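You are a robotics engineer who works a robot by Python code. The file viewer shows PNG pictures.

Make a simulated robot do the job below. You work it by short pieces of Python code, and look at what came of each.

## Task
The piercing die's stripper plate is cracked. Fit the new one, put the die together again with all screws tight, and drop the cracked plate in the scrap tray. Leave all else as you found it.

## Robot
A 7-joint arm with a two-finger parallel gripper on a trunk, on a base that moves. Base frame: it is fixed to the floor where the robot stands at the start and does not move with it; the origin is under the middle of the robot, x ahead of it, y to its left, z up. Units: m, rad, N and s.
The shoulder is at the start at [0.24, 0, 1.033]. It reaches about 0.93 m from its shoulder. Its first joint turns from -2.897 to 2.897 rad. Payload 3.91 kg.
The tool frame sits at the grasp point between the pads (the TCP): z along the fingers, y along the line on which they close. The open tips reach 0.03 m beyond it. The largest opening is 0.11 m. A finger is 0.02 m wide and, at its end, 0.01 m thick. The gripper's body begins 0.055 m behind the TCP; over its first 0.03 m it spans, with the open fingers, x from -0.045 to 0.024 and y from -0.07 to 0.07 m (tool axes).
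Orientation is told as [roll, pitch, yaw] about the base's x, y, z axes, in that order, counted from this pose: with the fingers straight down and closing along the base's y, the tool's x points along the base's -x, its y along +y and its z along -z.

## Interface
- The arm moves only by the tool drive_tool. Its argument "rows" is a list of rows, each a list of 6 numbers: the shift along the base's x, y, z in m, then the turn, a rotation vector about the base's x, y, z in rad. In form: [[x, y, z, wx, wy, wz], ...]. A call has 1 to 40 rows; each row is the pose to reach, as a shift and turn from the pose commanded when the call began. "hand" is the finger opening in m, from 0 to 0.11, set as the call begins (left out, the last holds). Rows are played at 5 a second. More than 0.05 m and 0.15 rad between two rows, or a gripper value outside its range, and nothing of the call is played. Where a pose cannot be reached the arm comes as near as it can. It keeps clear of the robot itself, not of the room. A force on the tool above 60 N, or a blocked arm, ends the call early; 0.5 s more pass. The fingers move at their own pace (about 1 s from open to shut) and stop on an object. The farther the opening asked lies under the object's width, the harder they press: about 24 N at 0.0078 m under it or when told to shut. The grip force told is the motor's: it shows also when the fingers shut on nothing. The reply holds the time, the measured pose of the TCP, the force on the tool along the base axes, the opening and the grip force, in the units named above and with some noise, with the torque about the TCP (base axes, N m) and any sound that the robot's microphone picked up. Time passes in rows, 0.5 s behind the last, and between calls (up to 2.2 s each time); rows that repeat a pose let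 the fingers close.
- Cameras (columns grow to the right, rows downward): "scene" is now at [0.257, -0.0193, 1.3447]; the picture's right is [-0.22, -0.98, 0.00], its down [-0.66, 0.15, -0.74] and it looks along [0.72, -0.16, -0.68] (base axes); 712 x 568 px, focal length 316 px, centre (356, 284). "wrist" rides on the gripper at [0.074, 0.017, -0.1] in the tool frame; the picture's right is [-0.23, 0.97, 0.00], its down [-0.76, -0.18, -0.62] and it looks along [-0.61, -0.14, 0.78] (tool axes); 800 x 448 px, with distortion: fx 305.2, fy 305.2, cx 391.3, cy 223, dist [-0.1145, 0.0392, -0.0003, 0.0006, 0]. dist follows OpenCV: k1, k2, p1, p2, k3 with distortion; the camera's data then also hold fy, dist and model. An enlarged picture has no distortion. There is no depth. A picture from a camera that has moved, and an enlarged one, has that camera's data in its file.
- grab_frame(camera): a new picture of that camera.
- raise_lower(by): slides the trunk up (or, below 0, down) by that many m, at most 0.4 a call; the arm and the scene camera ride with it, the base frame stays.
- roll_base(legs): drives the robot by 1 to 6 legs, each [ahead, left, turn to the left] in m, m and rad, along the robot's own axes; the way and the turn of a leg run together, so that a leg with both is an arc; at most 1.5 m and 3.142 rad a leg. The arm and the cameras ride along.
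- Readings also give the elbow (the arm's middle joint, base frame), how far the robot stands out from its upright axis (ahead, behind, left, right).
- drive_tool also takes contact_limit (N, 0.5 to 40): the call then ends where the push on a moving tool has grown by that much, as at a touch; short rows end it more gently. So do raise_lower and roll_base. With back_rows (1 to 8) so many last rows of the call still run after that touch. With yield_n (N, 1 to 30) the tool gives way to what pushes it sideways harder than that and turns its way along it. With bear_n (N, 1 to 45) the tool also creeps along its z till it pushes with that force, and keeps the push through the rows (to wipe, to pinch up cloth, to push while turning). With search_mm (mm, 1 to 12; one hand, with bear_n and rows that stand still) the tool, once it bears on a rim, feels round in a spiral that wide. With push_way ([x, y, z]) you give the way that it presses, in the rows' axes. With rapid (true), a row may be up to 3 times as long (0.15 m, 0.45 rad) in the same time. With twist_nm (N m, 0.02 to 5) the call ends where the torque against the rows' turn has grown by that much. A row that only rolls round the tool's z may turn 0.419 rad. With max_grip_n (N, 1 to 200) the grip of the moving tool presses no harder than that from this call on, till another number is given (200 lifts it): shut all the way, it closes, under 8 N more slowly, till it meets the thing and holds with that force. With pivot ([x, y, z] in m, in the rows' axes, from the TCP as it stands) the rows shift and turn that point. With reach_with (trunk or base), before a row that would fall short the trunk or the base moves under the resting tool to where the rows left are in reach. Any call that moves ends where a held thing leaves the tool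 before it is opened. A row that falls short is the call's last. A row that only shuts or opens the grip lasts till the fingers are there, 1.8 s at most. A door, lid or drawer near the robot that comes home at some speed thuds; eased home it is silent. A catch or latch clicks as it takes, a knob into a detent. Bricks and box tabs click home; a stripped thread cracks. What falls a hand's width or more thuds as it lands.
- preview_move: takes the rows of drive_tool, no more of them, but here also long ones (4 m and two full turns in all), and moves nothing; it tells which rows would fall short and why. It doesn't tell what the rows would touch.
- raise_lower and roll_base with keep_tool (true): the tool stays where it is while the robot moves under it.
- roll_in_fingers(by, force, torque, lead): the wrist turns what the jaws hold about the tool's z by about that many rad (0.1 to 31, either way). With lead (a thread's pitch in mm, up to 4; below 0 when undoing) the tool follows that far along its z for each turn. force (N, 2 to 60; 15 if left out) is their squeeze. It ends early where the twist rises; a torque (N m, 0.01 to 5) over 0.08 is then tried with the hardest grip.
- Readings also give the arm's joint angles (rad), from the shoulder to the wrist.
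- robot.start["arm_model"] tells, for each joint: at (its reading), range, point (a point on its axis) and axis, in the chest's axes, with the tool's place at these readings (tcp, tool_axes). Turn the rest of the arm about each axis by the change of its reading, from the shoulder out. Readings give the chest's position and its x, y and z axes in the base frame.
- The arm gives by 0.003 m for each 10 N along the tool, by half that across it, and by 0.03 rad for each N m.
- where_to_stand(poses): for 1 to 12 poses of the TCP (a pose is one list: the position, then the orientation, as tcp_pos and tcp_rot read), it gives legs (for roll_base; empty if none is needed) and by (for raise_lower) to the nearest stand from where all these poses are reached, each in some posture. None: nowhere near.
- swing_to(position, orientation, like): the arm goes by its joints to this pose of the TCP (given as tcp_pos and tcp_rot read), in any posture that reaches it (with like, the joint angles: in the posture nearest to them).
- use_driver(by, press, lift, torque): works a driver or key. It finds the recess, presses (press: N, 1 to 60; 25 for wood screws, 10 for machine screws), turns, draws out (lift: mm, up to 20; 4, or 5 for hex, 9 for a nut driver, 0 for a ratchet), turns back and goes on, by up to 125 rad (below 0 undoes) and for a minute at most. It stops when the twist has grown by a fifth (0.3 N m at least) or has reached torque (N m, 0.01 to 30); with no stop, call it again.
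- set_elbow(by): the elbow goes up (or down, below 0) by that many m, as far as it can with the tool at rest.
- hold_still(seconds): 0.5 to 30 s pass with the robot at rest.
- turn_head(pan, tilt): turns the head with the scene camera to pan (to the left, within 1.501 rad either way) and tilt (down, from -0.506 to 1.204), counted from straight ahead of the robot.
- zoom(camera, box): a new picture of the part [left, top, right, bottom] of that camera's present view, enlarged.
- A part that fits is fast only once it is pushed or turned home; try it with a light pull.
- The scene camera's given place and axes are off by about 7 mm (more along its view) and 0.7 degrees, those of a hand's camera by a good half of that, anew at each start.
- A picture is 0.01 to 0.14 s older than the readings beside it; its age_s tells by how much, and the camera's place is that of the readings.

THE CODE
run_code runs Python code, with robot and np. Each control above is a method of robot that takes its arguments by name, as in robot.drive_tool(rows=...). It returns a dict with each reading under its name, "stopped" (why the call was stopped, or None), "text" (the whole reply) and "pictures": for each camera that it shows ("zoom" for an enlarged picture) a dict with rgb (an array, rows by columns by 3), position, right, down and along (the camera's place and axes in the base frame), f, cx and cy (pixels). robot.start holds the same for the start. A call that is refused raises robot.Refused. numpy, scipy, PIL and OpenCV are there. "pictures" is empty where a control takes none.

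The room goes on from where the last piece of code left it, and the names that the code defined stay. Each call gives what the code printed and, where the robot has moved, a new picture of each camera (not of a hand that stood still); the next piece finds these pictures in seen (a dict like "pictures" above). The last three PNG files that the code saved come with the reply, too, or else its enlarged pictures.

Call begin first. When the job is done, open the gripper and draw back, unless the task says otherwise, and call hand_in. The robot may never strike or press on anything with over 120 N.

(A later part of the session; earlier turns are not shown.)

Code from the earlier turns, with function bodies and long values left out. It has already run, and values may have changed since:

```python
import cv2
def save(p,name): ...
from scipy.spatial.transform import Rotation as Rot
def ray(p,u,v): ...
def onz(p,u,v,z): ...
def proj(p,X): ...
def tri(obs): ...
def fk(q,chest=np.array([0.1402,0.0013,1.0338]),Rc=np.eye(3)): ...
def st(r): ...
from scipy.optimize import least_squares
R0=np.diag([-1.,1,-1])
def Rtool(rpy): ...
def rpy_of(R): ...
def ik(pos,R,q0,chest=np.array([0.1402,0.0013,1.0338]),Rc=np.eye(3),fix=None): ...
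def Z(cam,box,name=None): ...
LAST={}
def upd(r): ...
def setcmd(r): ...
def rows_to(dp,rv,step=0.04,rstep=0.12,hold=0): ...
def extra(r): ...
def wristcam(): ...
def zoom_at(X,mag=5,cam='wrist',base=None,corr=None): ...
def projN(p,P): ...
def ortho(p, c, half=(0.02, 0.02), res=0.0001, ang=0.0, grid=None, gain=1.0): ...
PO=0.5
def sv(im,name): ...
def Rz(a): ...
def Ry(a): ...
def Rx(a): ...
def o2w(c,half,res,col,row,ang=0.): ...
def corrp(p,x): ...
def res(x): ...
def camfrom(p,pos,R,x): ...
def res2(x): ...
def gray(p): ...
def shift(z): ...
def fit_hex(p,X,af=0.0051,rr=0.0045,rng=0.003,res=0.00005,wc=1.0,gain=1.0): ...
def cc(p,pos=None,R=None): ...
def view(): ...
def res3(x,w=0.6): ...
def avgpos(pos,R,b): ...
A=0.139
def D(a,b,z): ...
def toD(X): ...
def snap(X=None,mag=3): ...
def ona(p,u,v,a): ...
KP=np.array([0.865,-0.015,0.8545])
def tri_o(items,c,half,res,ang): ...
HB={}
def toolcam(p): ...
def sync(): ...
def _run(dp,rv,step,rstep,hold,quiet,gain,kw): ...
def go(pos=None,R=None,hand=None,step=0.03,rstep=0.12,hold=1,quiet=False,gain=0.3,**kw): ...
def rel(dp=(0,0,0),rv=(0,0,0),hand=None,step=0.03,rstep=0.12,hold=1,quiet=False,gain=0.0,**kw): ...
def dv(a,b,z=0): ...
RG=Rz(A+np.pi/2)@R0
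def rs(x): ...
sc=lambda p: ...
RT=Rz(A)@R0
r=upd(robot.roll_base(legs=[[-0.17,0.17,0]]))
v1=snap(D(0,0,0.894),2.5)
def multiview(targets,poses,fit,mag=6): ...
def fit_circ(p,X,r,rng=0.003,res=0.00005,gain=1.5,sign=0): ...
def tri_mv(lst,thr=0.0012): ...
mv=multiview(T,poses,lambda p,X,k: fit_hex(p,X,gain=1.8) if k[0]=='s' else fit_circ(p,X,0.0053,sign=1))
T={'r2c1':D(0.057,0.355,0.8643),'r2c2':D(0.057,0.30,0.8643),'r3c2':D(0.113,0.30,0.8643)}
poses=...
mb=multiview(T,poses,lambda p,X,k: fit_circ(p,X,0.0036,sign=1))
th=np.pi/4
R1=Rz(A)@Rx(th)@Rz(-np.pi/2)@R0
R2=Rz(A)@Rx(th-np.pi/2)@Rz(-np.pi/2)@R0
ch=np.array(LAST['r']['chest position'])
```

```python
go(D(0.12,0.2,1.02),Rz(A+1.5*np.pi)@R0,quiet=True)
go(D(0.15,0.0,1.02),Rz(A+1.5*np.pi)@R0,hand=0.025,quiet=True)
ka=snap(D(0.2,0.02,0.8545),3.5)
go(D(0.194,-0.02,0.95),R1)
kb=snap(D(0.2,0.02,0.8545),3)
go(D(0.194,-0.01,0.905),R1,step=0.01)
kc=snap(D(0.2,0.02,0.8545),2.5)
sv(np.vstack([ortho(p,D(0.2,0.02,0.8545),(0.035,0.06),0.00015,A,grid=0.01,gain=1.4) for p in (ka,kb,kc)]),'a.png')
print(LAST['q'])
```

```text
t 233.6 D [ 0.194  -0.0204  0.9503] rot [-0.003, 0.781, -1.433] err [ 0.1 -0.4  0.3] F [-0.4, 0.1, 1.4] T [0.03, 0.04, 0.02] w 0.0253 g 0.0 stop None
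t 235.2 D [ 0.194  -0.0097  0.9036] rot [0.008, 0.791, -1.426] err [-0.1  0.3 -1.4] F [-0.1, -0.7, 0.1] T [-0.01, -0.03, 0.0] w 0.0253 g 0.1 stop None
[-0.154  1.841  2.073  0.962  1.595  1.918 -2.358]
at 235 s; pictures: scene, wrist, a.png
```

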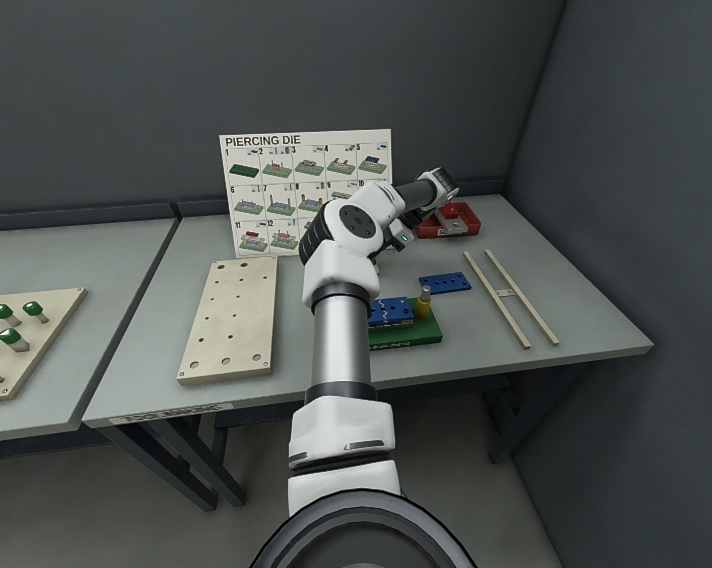

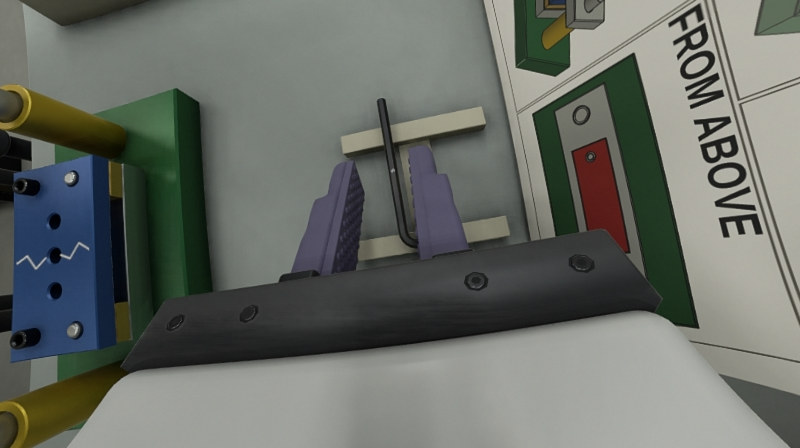

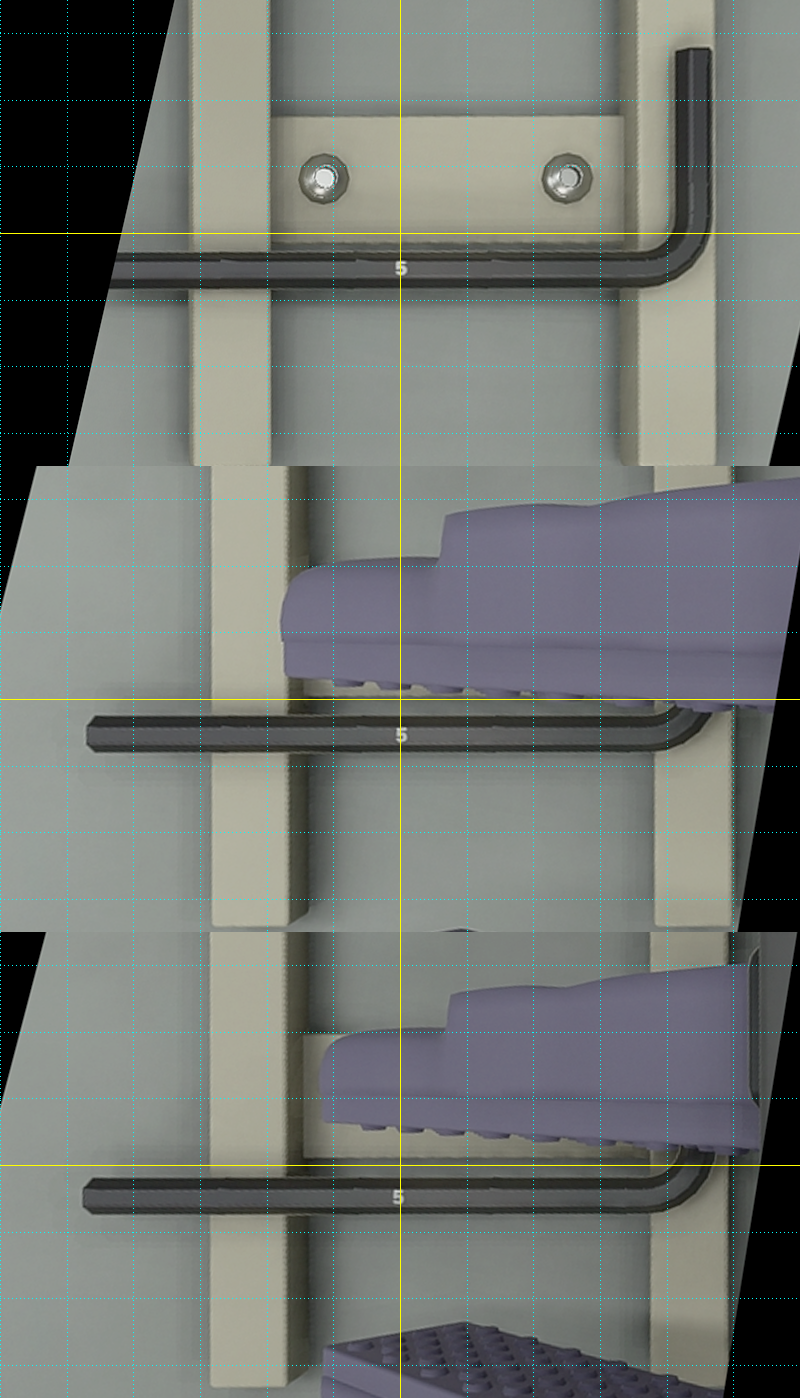

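```python
go(D(0.1948,-0.0042,0.885),R1,step=0.008,hand=0.018)
r=go(D(0.1948,-0.0042,0.873),R1,step=0.002,contact_limit=4)
save(snap(D(0.2,0.02,0.8545),2.5),'a.png')
if not r['stopped']:
    rel(hand=0.0,hold=5)
    KG={'pos':LAST['pos'].copy(),'R':LAST['R'].copy()}
    kd=snap(D(0.2,0.03,0.8545),2.5);save(kd,'b.png')
```

```text
t 236.1 D [ 0.1941 -0.0033  0.8858] rot [0.009, 0.789, -1.425] err [-0.9  0.8  0.8] F [-0.2, 0.2, 0.6] T [-0.01, 0.03, 0.03] w 0.0179 g 0.1 stop None
t 238.0 D [ 0.1951 -0.0037  0.8733] rot [-0.004, 0.782, -1.435] err [0.2 0.5 0.3] F [0.2, 0.3, -0.7] T [0.0, -0.01, 0.04] w 0.0179 g 0.1 stop None
t 239.7 D [ 0.1951 -0.0037  0.8733] rot [-0.004, 0.78, -1.435] err [0.2 0.4 0.2] F [0.5, -0.5, 0.3] T [-0.05, 0.0, -0.04] w 0.0049 g 24.5 stop None
   ! mean force: [-0.02, -0.19, 0.16]
at 240 s; pictures: scene, wrist, a.png, b.png
```

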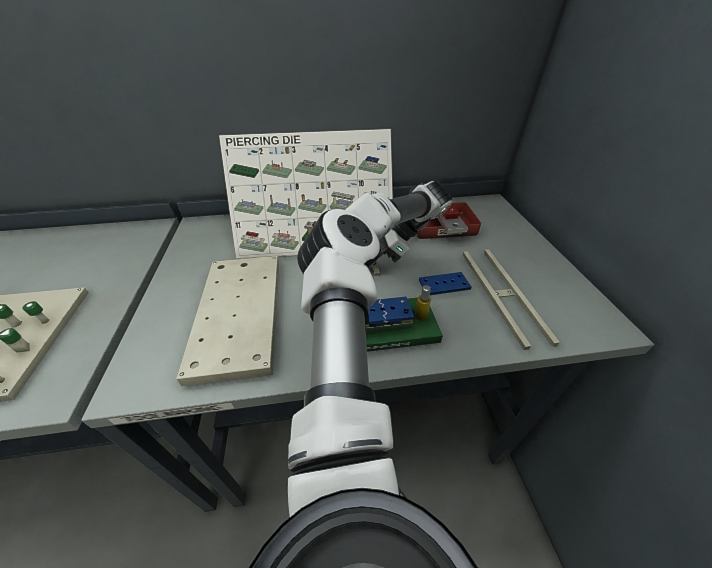

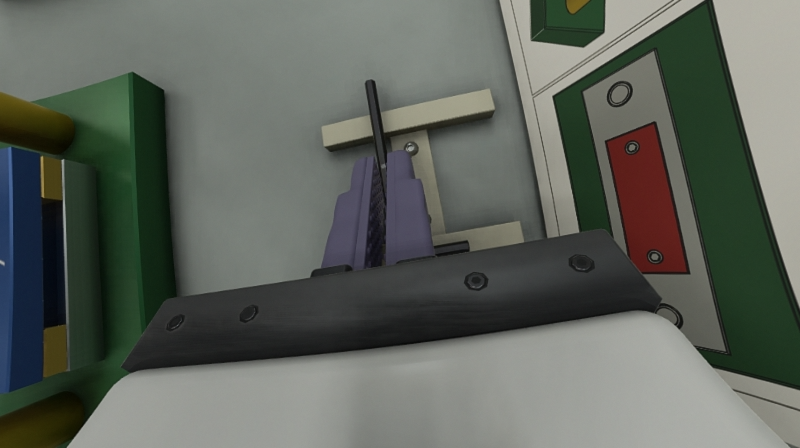

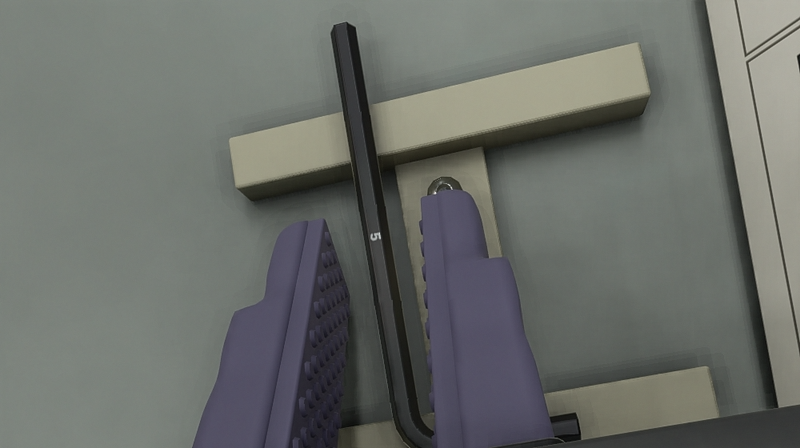

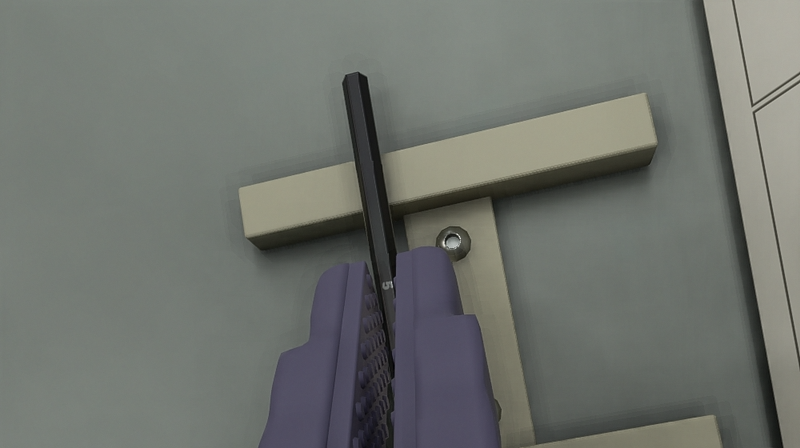

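```python
KT=KG['R'].T@(D(0.1951,0.0665,0.852)-KG['pos']);KD=KG['R'].T@dv(0,1);print(KT,KD)
rel((0,0,0.02),step=0.005)
go(D(0.17,-0.005,1.0),R1,step=0.02)
ke=toolcam(Z('wrist',[300,60,480,260]))
go(D(0.1,0.2,1.03),Rz(A)@Rz(-np.pi/2)@R0,quiet=True)
H=HB['r2c1'].copy();H[2]=0.865
def tipgo(X,R,KTl,**kw): return go(np.array(X)-R@KTl,R,**kw)
tipgo(H+[0,0,0.03],R2,KT)
tipgo(H+[0,0,0.008],R2,KT,step=0.008)
def mark(p,pts,col=(0,255,0),r=4):
    im=np.asarray(p['rgb']).astype(np.uint8).copy()
    for X in pts:
        u,v=proj(p,X); cv2.circle(im,(int(round(u)),int(round(v))),r,col,1)
    return im
p=snap(H+[0,0,0.008],5); tipw=LAST['pos']+LAST['R']@KT
sv(mark(p,[tipw,H,tipw-LAST['R']@KD*0.02]),'a.png')
s=robot.grab_frame(camera='scene')['pictures']['scene']
ps=sc(zoom_at(H+[0,0,0.04],6,cam='scene',base=s,corr=sc)); sv(mark(ps,[tipw,H]),'b.png')
```

```text
[0.0349 0.     0.0645] [ 0.7109 -0.0004  0.7033]
t 240.9 D [ 0.196  -0.0041  0.8925] rot [-0.004, 0.78, -1.437] err [ 1.1  0.1 -0.6] F [-0.3, 0.3, -0.7] T [0.01, -0.01, 0.01] w 0.0049 g 24.0 stop None
t 242.8 D [ 0.1699 -0.004   1.001 ] rot [-0.004, 0.782, -1.435] err [-0.2  0.9  1. ] F [-0.2, 0.0, -0.3] T [0.01, -0.01, 0.02] w 0.0049 g 23.6 stop None
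t 247.0 D [0.0564 0.376  0.969 ] rot [0.005, -0.787, -1.438] err [-0.6  0.2  3.7] F [-0.2, -0.7, 0.1] T [0.0, -0.01, 0.01] w 0.0049 g 24.2 stop None
t 247.9 D [0.0577 0.3754 0.9431] rot [0.002, -0.787, -1.438] err [ 0.8 -0.2 -0.2] F [-0.5, -0.4, -0.3] T [-0.01, 0.01, 0.03] w 0.0049 g 23.7 stop None
at 248 s; pictures: scene, wrist, a.png, b.png
```

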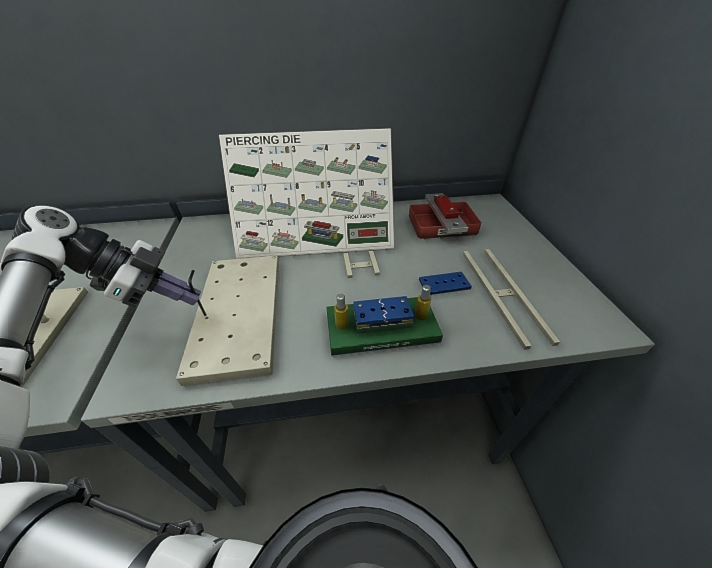

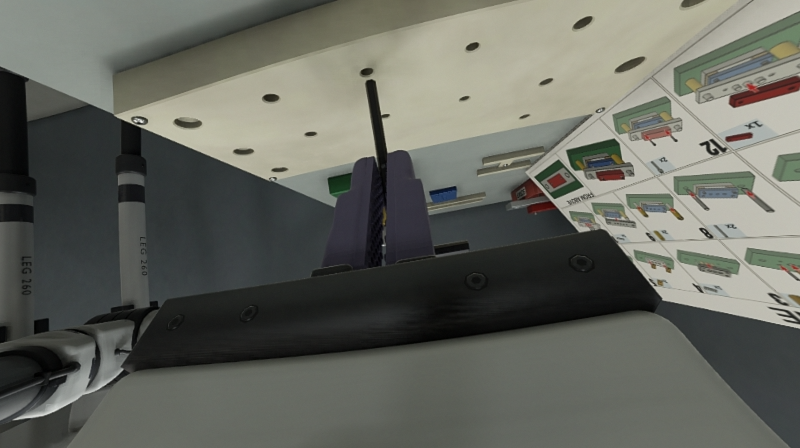

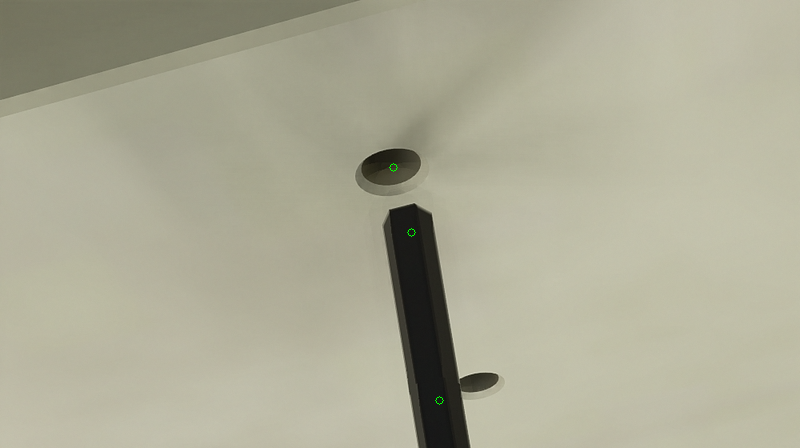

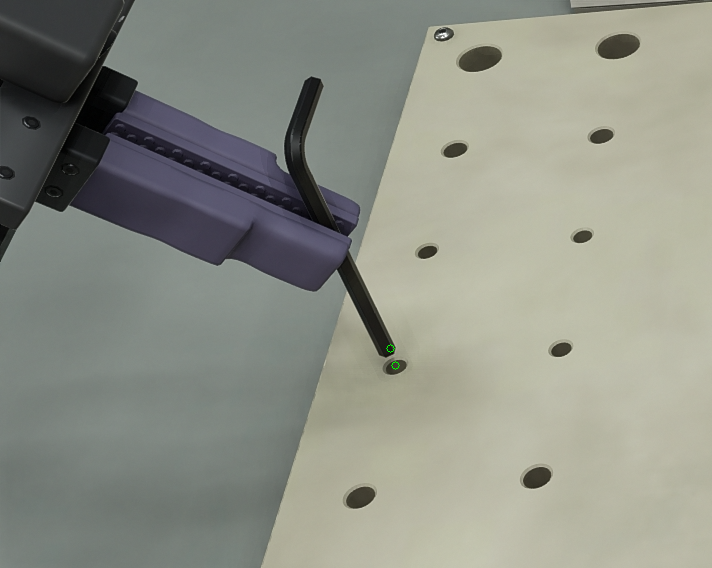

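```python
ow=proj(p,H)-np.array([392.5,171]); os_=proj(ps,H)-np.array([395,367])
X,e=tri([(p,*(np.array([408.5,220])+ow)),(ps,*(np.array([386,352.5])+os_))]);print(toD(X)-toD(H),e,toD(tipw)-toD(H))
d=H-X; rel((d[0],d[1],-0.003),step=0.002,hold=2)
p=snap(H+[0,0,0.008],6);save(p,'a.png')
s=robot.grab_frame(camera='scene')['pictures']['scene']
ps=sc(zoom_at(H+[0,0,0.01],12,cam='scene',base=s,corr=sc)); save(ps,'b.png')
```

```text
[0.0009 0.001  0.0067] [0.0001, 0.0001] [ 0.0007 -0.0004  0.0078]
t 248.8 D [0.0573 0.3758 0.9392] rot [0.002, -0.787, -1.438] err [ 0.8  1.4 -1.1] F [-0.4, -0.6, -0.5] T [0.03, -0.04, 0.01] w 0.0049 g 24.2 stop None
   ! mean force: [-0.04, 0.24, -0.17]
at 249 s; pictures: scene, wrist, a.png, b.png
```

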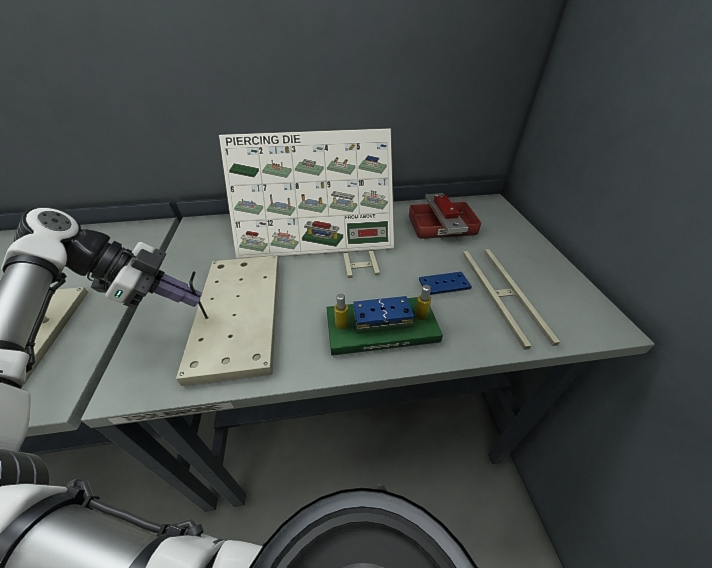

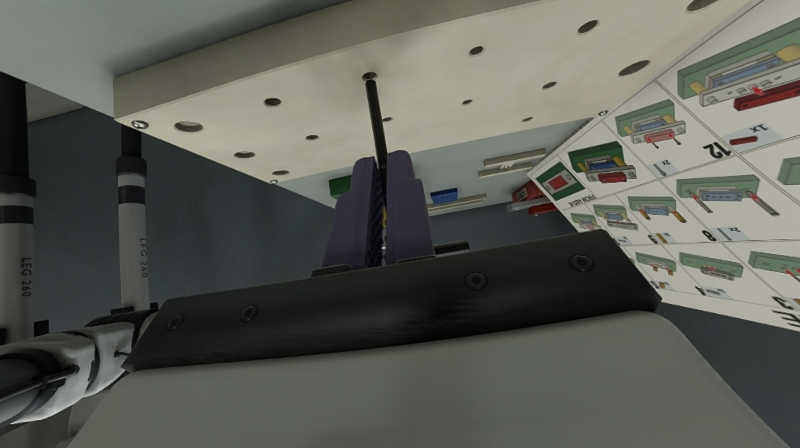

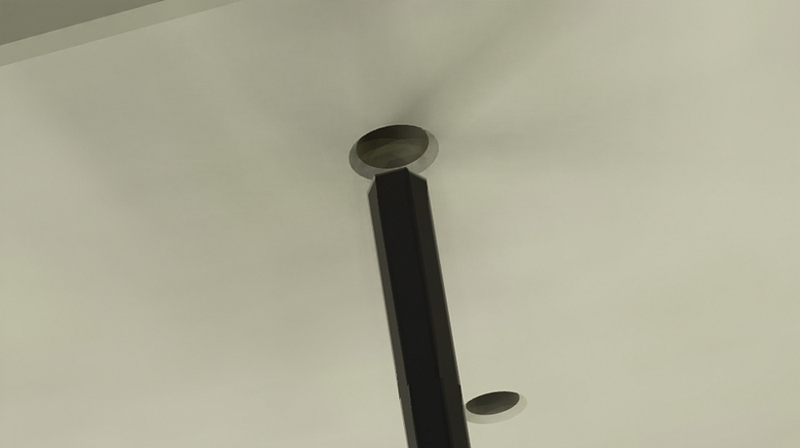

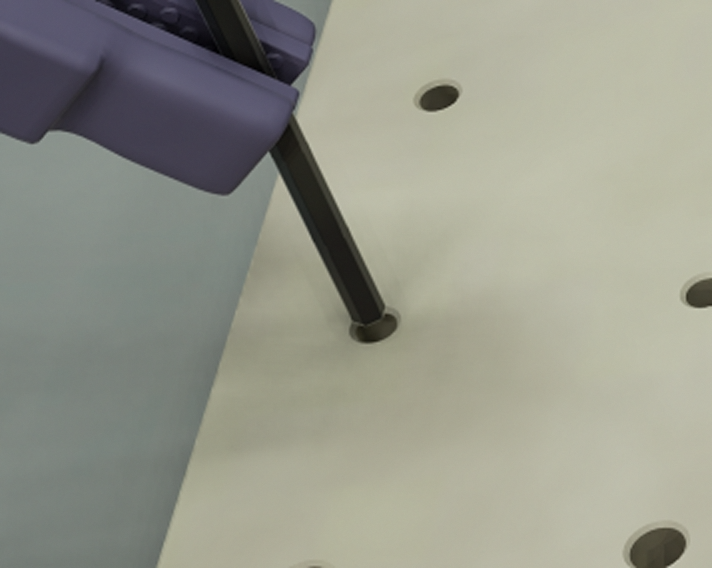

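```python
r=rel((0,0,-0.028),step=0.001,contact_limit=3)
save(snap(H+[0,0,0.008],5),'a.png')
```

```text
t 254.8 D [0.0573 0.3748 0.9159] rot [0.007, -0.787, -1.437] err [1.  0.4 3.6] F [-0.6, 0.3, 0.4] T [0.03, -0.01, 0.03] w 0.0049 g 24.0 stop stopped in row 28: the force on the tool changed by as much as was asked; the commanded pose now lies on the row's line, as far along as the tool got
   ! stopped in row 28: the force on the tool changed by as much as was asked; the commanded pose now lies on the row's line, as far along as the tool got
at 255 s; pictures: scene, wrist, a.png
```

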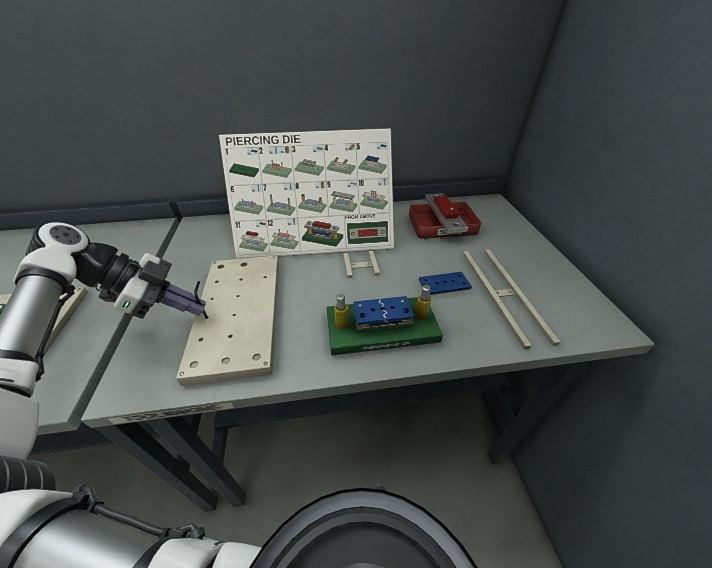

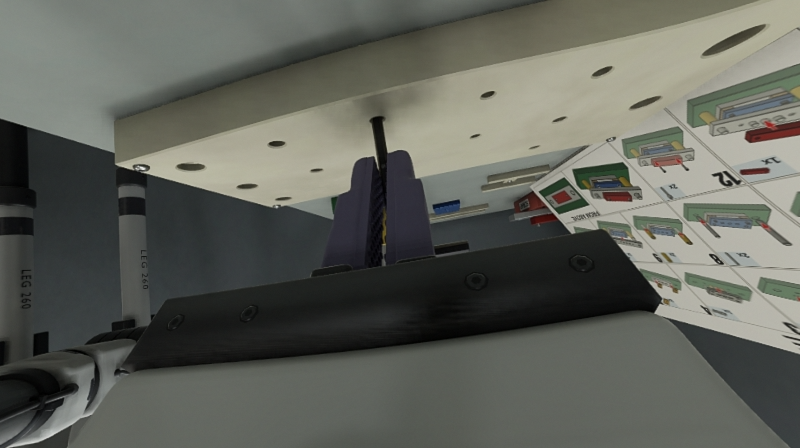

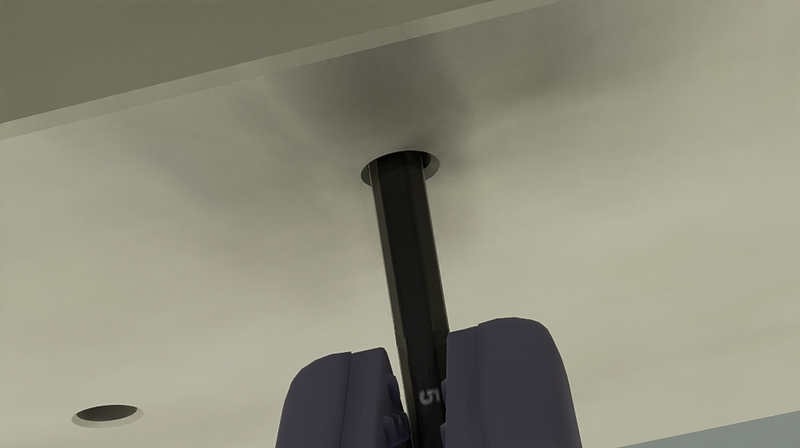

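```python
KIN={'pos':LAST['pos'].copy(),'R':LAST['R'].copy()}
rel(hand=0.018,hold=4)
rel(dv(0,0.045,0.035),step=0.01)
kf=snap(H+[0,0,0.04],2.2);save(kf,'a.png')
s=robot.grab_frame(camera='scene')['pictures']['scene']
kg=sc(zoom_at(H+[0,0,0.04],8,cam='scene',base=s,corr=sc)); save(kg,'b.png')
```

```text
t 256.4 D [0.057  0.3737 0.9132] rot [0.007, -0.787, -1.437] err [-0.2 -1.2 -2.7] F [1.0, 0.0, -0.3] T [-0.02, 0.02, 0.02] w 0.0177 g 0.0 stop None
   ! mean force: [0.37, 0.3, 0.11]
t 258.1 D [0.0566 0.4196 0.9514] rot [0.004, -0.786, -1.436] err [-0.7 -0.3  0.5] F [-0.3, 0.8, -0.7] T [0.02, 0.03, -0.03] w 0.0177 g 0.0 stop None
at 258 s; pictures: scene, wrist, a.png, b.png
```

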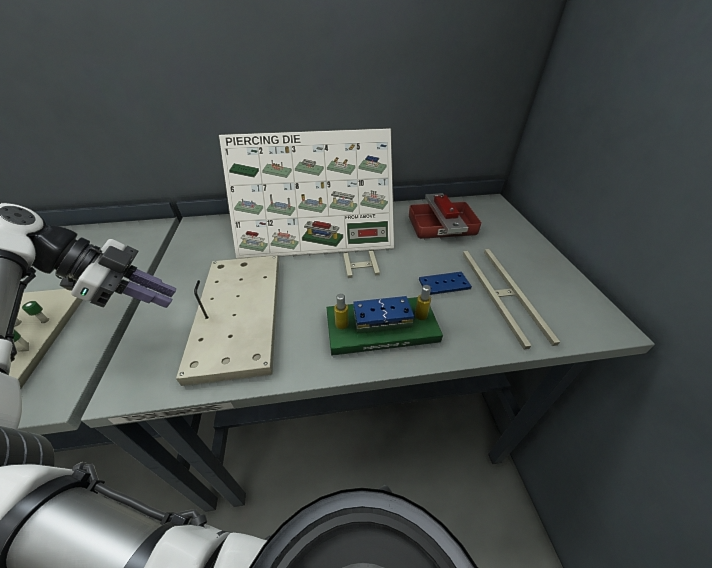

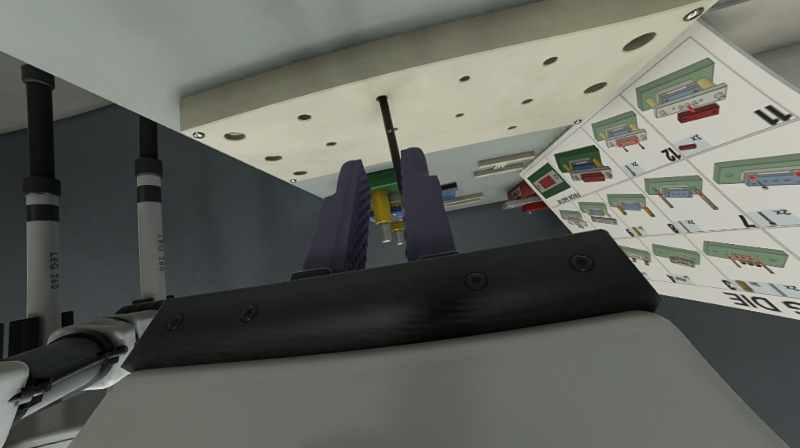

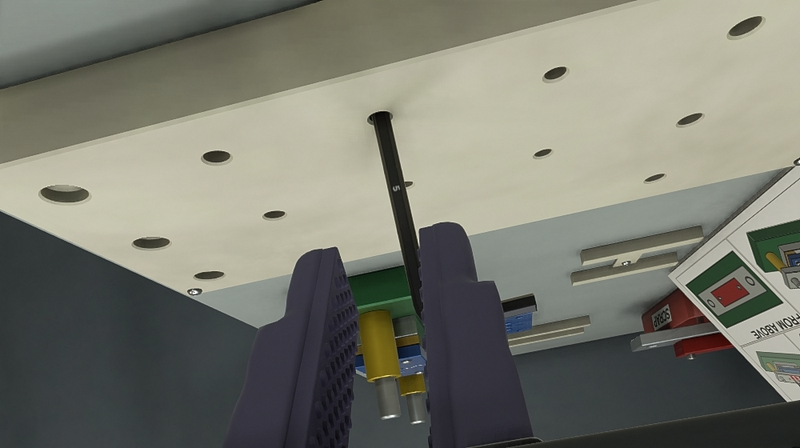

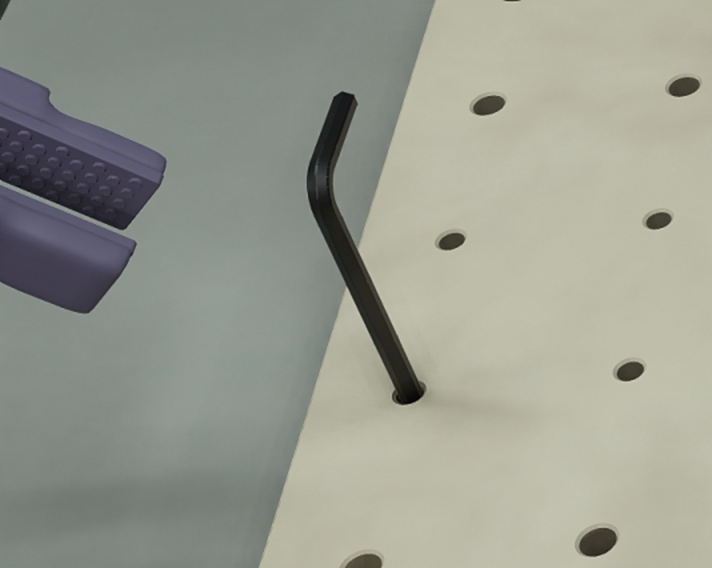

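```python
rel((0,0,0.07))
KV=[kg]
for pos,R in [(D(0.06,0.37,1.03),Rz(A+1.5*np.pi)@R0),(D(0.06,0.39,1.01),Rz(A+1.5*np.pi)@R0),(D(0.09,0.355,1.01),Rz(A+np.pi)@R0),(D(0.07,0.32,1.01),RG),(D(0.07,0.335,1.01),Rz(A+0.75*np.pi)@R0)]:
    go(pos,R,hand=0.09,quiet=True);upd(robot.hold_still(seconds=0.5)); KV.append(snap(H+[0.008,0,0.045],2.6))
def keypts(x):
    # x: tip xyz, rotvec; key frame: long arm up +z, short arm +x
    R=Rot.from_rotvec(x[3:6]).as_matrix()
    L=np.array([[0,0,z] for z in np.arange(0.026,0.081,0.004)]);S=np.array([[s,0,0.0907] for s in np.arange(0.012,0.029,0.004)])
    return [(x[:3]+R@p_,R[:,2]) for p_ in L]+[(x[:3]+R@p_,R[:,0]) for p_ in S]
def dark_mid(p,X,dirn,wmax=0.007,wmin=0.0042,wtop=0.0066):
    g=p.setdefault('_g',cv2.GaussianBlur(np.asarray(p['rgb']).astype(np.float32).max(2),(0,0),0.8))
    uv=proj(p,X);t=proj(p,X+dirn*0.001)-uv;t/=np.linalg.norm(t);n=np.array([-t[1],t[0]])
    sc_=p['f']/((X-p['position'])@p['along']);k=np.arange(-wmax*sc_,wmax*sc_,0.25)
    pts=uv+k[:,None]*n-PO
    if pts.min()<0 or pts[:,0].max()>g.shape[1]-1 or pts[:,1].max()>g.shape[0]-1: return None
    v=cv2.remap(g,pts[None,:,0].astype(np.float32),pts[None,:,1].astype(np.float32),cv2.INTER_LINEAR)[0]
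    bg=min(v[:8].mean(),v[-8:].mean());fg=np.percentile(v,15)
    if bg-fg<35: return None
    idx=np.where(v<(bg+fg)/2+0.1*(bg-fg))[0]
    w=(k[idx[-1]]-k[idx[0]])/sc_
    if not wmin<w<wtop*1.15: return None
    return uv+n*(k[idx[0]]+k[idx[-1]])/2,n,sc_
def fitkey(views,x0,it=4,pts=keypts,prior=(0.003,0.003,0.001,0.2,0.2,0.3),wmax=0.009):
    x=x0.copy()
    for _ in range(it):
        M=[]
        for p in views:
            for j,(X,dn) in enumerate(pts(x)):
                m=dark_mid(p,X,dn,wmax)
                if m: M.append((p,j)+m)
        def f(y):
            P=pts(y); return np.r_[[(proj(p,P[j][0])-uv)@n/s_/0.0005 for p,j,uv,n,s_ in M],(y-x0)/np.array(prior)]
        so=least_squares(f,x,x_scale=0.001,loss='soft_l1');x=so.x
    print('n',len(M),'rms mm',so.fun[:len(M)].std()*0.5)
    return x
x0=np.r_[H[0]-0.0007,H[1],0.845,Rot.from_matrix(Rz(A)@Ry(0.07)).as_rotvec()]
xk=fitkey(KV,x0);Rk=Rot.from_rotvec(xk[3:]).as_matrix();print(toD(xk[:3]),Rz(-A)@Rk)
sv(np.vstack([np.hstack([cv2.resize(mark(p,[a for a,b in keypts(xk)],r=2),(500,300)) for p in KV[i:i+3]]) for i in (0,3)]),'a.png')
```

```text
t 259.4 D [0.0576 0.4201 1.0202] rot [0.005, -0.785, -1.436] err [ 0.2  0.3 -0.7] F [-0.3, 0.3, 0.4] T [0.01, -0.01, -0.02] w 0.0177 g 0.2 stop None
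n 96 rms mm 0.5084907169582075
[0.0563 0.3545 0.8447] [[ 0.999   0.0116  0.0442]
 [-0.012   0.9999  0.0101]
 [-0.0441 -0.0107  0.999 ]]
at 273 s; pictures: scene, wrist, a.png
```

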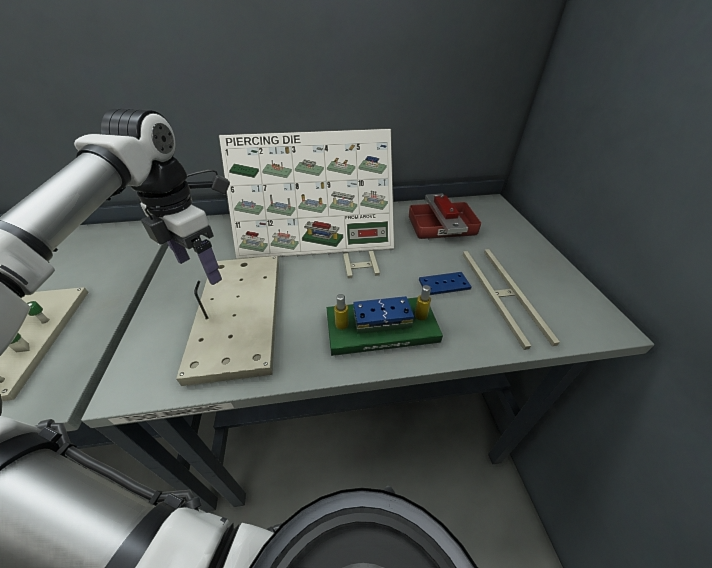

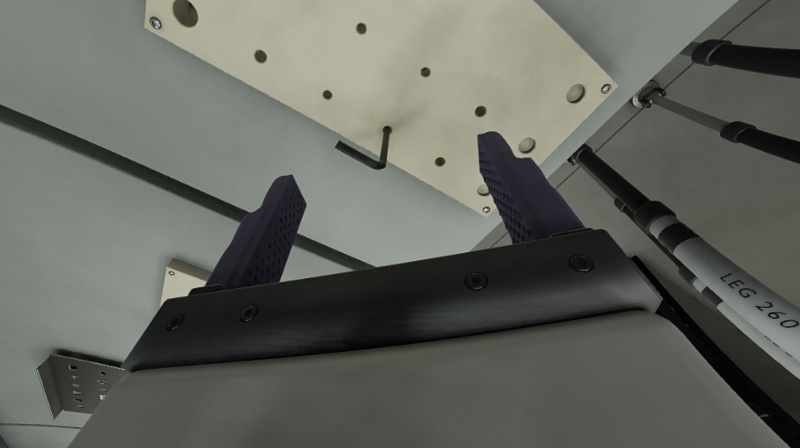

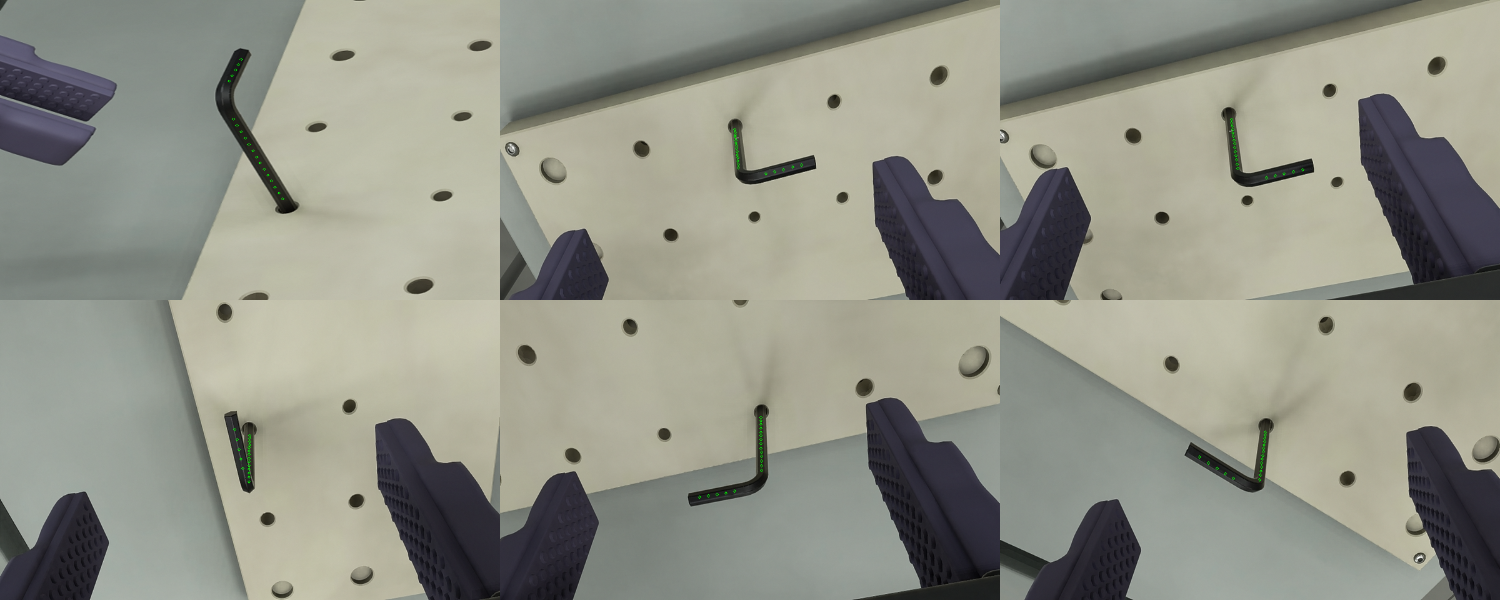

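```python
RK=Rk@np.diag([1,-1,-1.]); PKg=xk[:3]+Rk[:,2]*0.086
go(PKg+Rk[:,2]*0.07,RK,hand=0.022)
go(PKg+Rk[:,2]*0.045,RK,step=0.01)
go(PKg+Rk[:,2]*0.01,RK,step=0.005,contact_limit=4)
go(PKg,RK,step=0.003,contact_limit=4)
p=snap(H+[0.005,0,0.04],2.2); sv(mark(p,[a for a,b in keypts(xk)],r=2),'a.png')
print(LAST['R'].T@(xk[:3]-LAST['pos']),LAST['R'].T@Rk)
```

```text
t 275.0 D [0.0629 0.3566 0.9995] rot [0.015, -0.041, -3.012] err [-0.4  0.4 -1.1] F [-0.8, 1.3, 0.1] T [0.0, 0.03, -0.01] w 0.0216 g 0.0 stop None
t 276.1 D [0.0623 0.3561 0.9761] rot [0.015, -0.042, -3.015] err [0.1 0.2 0.5] F [-0.7, 0.8, 0.5] T [-0.02, 0.05, -0.02] w 0.0216 g 0.1 stop None
t 278.3 D [0.06   0.3546 0.94  ] rot [0.015, -0.042, -3.015] err [-0.5 -1.  -0.6] F [0.7, -0.2, 1.2] T [0.02, 0.02, 0.01] w 0.0216 g 0.0 stop None
t 279.4 D [0.0599 0.3549 0.9305] rot [0.015, -0.042, -3.015] err [-0.2 -0.5 -0.1] F [0.4, -0.5, 0.0] T [0.0, -0.03, 0.02] w 0.0216 g 0.0 stop None
[ 0.     -0.0009  0.0858] [[ 1.     -0.0004  0.0021]
 [-0.0004 -1.      0.0043]
 [ 0.0021 -0.0043 -1.    ]]
at 279 s; pictures: scene, wrist, a.png
```

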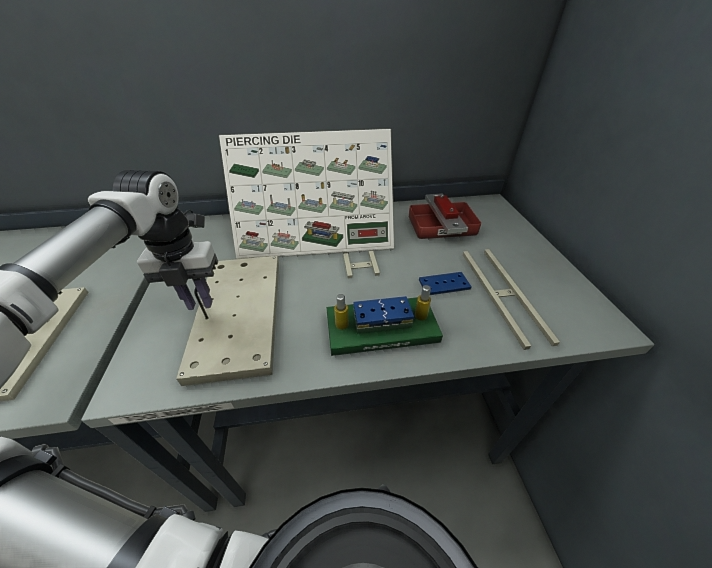

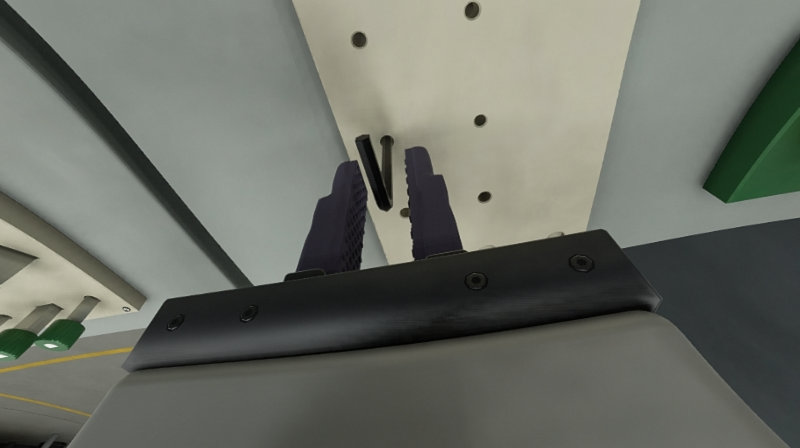

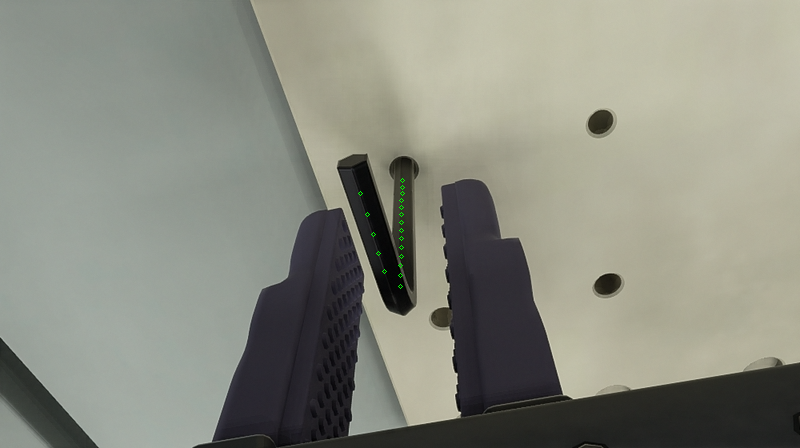

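```python
rel(hand=0.0,hold=5)
KG2={'pos':LAST['pos'].copy(),'R':LAST['R'].copy()}
r=rel(Rk[:,2]*0.03,step=0.003,contact_limit=6)
rel((0,0,0.08))
go(D(0.0,0.16,1.04),Rz(A+np.pi)@R0)
kt=toolcam(Z('wrist',[320,100,453,175]))
sv(mark(kt,[[0,0,z] for z in (0.0858,0.07,0.05,0.03)]),'a.png')
SV=[];ims=[]
for yaw in (A+np.pi,A+np.pi/2,A):
    go(D(0.0,0.16,1.04),Rz(yaw)@R0,quiet=True);upd(robot.hold_still(seconds=0.5))
    s=robot.grab_frame(camera='scene')['pictures']['scene']
    ps=sc(zoom_at(LAST['pos']+[0,0,-0.045],7,cam='scene',base=s,corr=sc)); SV.append((ps,LAST['pos'].copy(),LAST['R'].copy()))
    ims.append(mark(ps,[LAST['pos']+LAST['R']@np.array(v) for v in [(0,0,0.0858),(0,0,0.06),(0,0,0.03),(0.01,0,0.03),(-0.01,0,0.03)]],r=3)[:,150:560])
sv(np.hstack(ims),'b.png')
```

```text
t 281.2 D [0.0599 0.3549 0.9305] rot [0.014, -0.046, -3.014] err [-0.1 -0.4 -0.1] F [0.3, -0.9, -0.2] T [-0.11, -0.02, 0.0] w 0.0048 g 24.1 stop None
   ! mean force: [-0.22, -1.2, 0.1]
t 283.6 D [0.0617 0.3567 0.9611] rot [0.011, -0.045, -3.014] err [0.1 1.2 0.5] F [0.1, -0.3, 0.2] T [-0.03, -0.02, -0.03] w 0.0048 g 23.8 stop None
t 284.6 D [0.0611 0.356  1.0419] rot [0.011, -0.045, -3.014] err [-0.4  0.4  1.3] F [0.1, 0.1, 0.0] T [0.02, -0.04, 0.03] w 0.0048 g 24.4 stop None
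t 286.7 D [-0.0006  0.1623  1.0386] rot [0.0, -0.002, -3.005] err [-0.9  2.2 -1.4] F [-0.9, -0.3, 0.0] T [0.0, 0.0, 0.01] w 0.0048 g 23.8 stop None
at 295 s; pictures: scene, wrist, a.png, b.png
```

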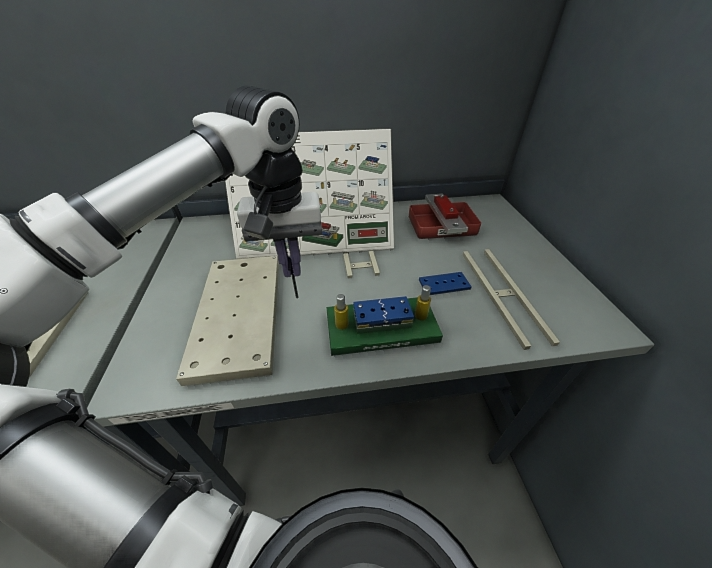

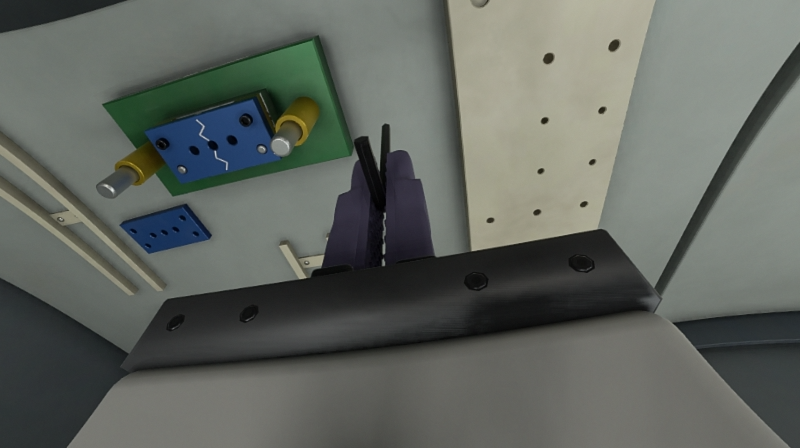

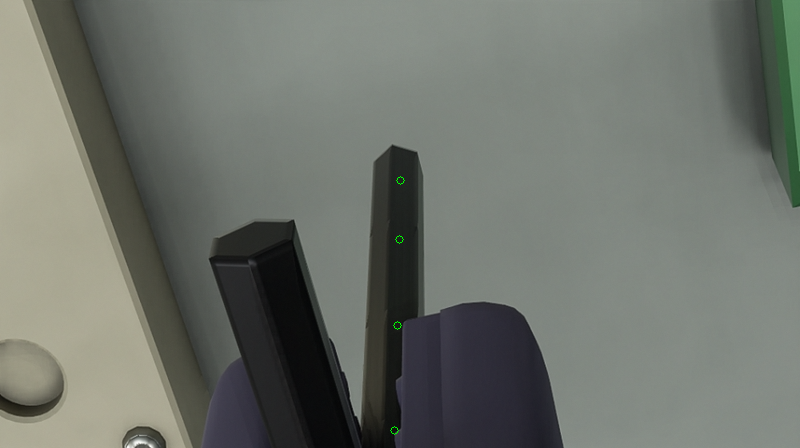

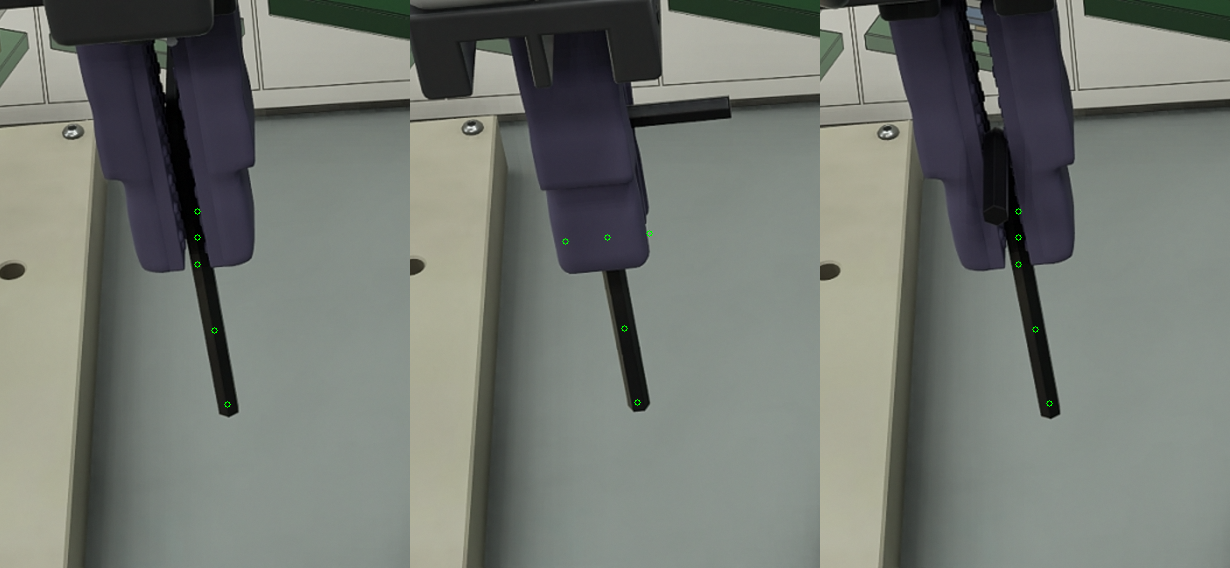

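```python
KL=0.087
SL=D(-0.014,0.043,0.9035);SR=D(-0.014,-0.043,0.9035)
RD=Rz(np.radians(68))@R0
go(SL+[0,0,KL+0.05],RD)
go(SL+[0,0,KL+0.02],RD,step=0.01)
go(SL+[0,0,KL+0.005],RD,step=0.004,contact_limit=4)
def look_tip(S,L=None,mag=6):
    L=KL if L is None else L
    tipw=LAST['pos']+LAST['R']@np.array([0,0,L])
    p=snap(S,mag);a=(255*(np.asarray(p['rgb'])/255.)**(1/1.6)).astype(np.uint8);p2=dict(p,rgb=a)
    s=robot.grab_frame(camera='scene')['pictures']['scene']
    ps=sc(zoom_at(S+[0,0,0.005],10,cam='scene',base=s,corr=sc));ps2=dict(ps,rgb=(255*(np.asarray(ps['rgb'])/255.)**(1/1.6)).astype(np.uint8))
    sv(np.hstack([mark(p2,[tipw,S]),mark(ps2,[tipw,S])[60:508]]),'a.png');return p,ps
_=look_tip(SL)
```

```text
t 297.7 D [-0.0139  0.0432  1.0399] rot [-0.001, 0.003, 1.188] err [ 0.1  0.2 -0.6] F [1.4, 0.0, -0.5] T [0.02, 0.0, 0.03] w 0.0048 g 24.0 stop None
t 298.7 D [-0.0145  0.0438  1.0104] rot [-0.001, 0.003, 1.186] err [-0.6  0.7 -0.1] F [0.2, 1.4, 0.5] T [-0.03, -0.02, 0.06] w 0.0048 g 23.7 stop None
t 300.3 D [-0.0128  0.0428  0.9971] rot [-0.001, 0.003, 1.186] err [1.2 0.  1.6] F [0.5, -0.3, 0.3] T [0.0, 0.02, -0.02] w 0.0048 g 23.5 stop None
at 300 s; pictures: scene, wrist, a.png
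```

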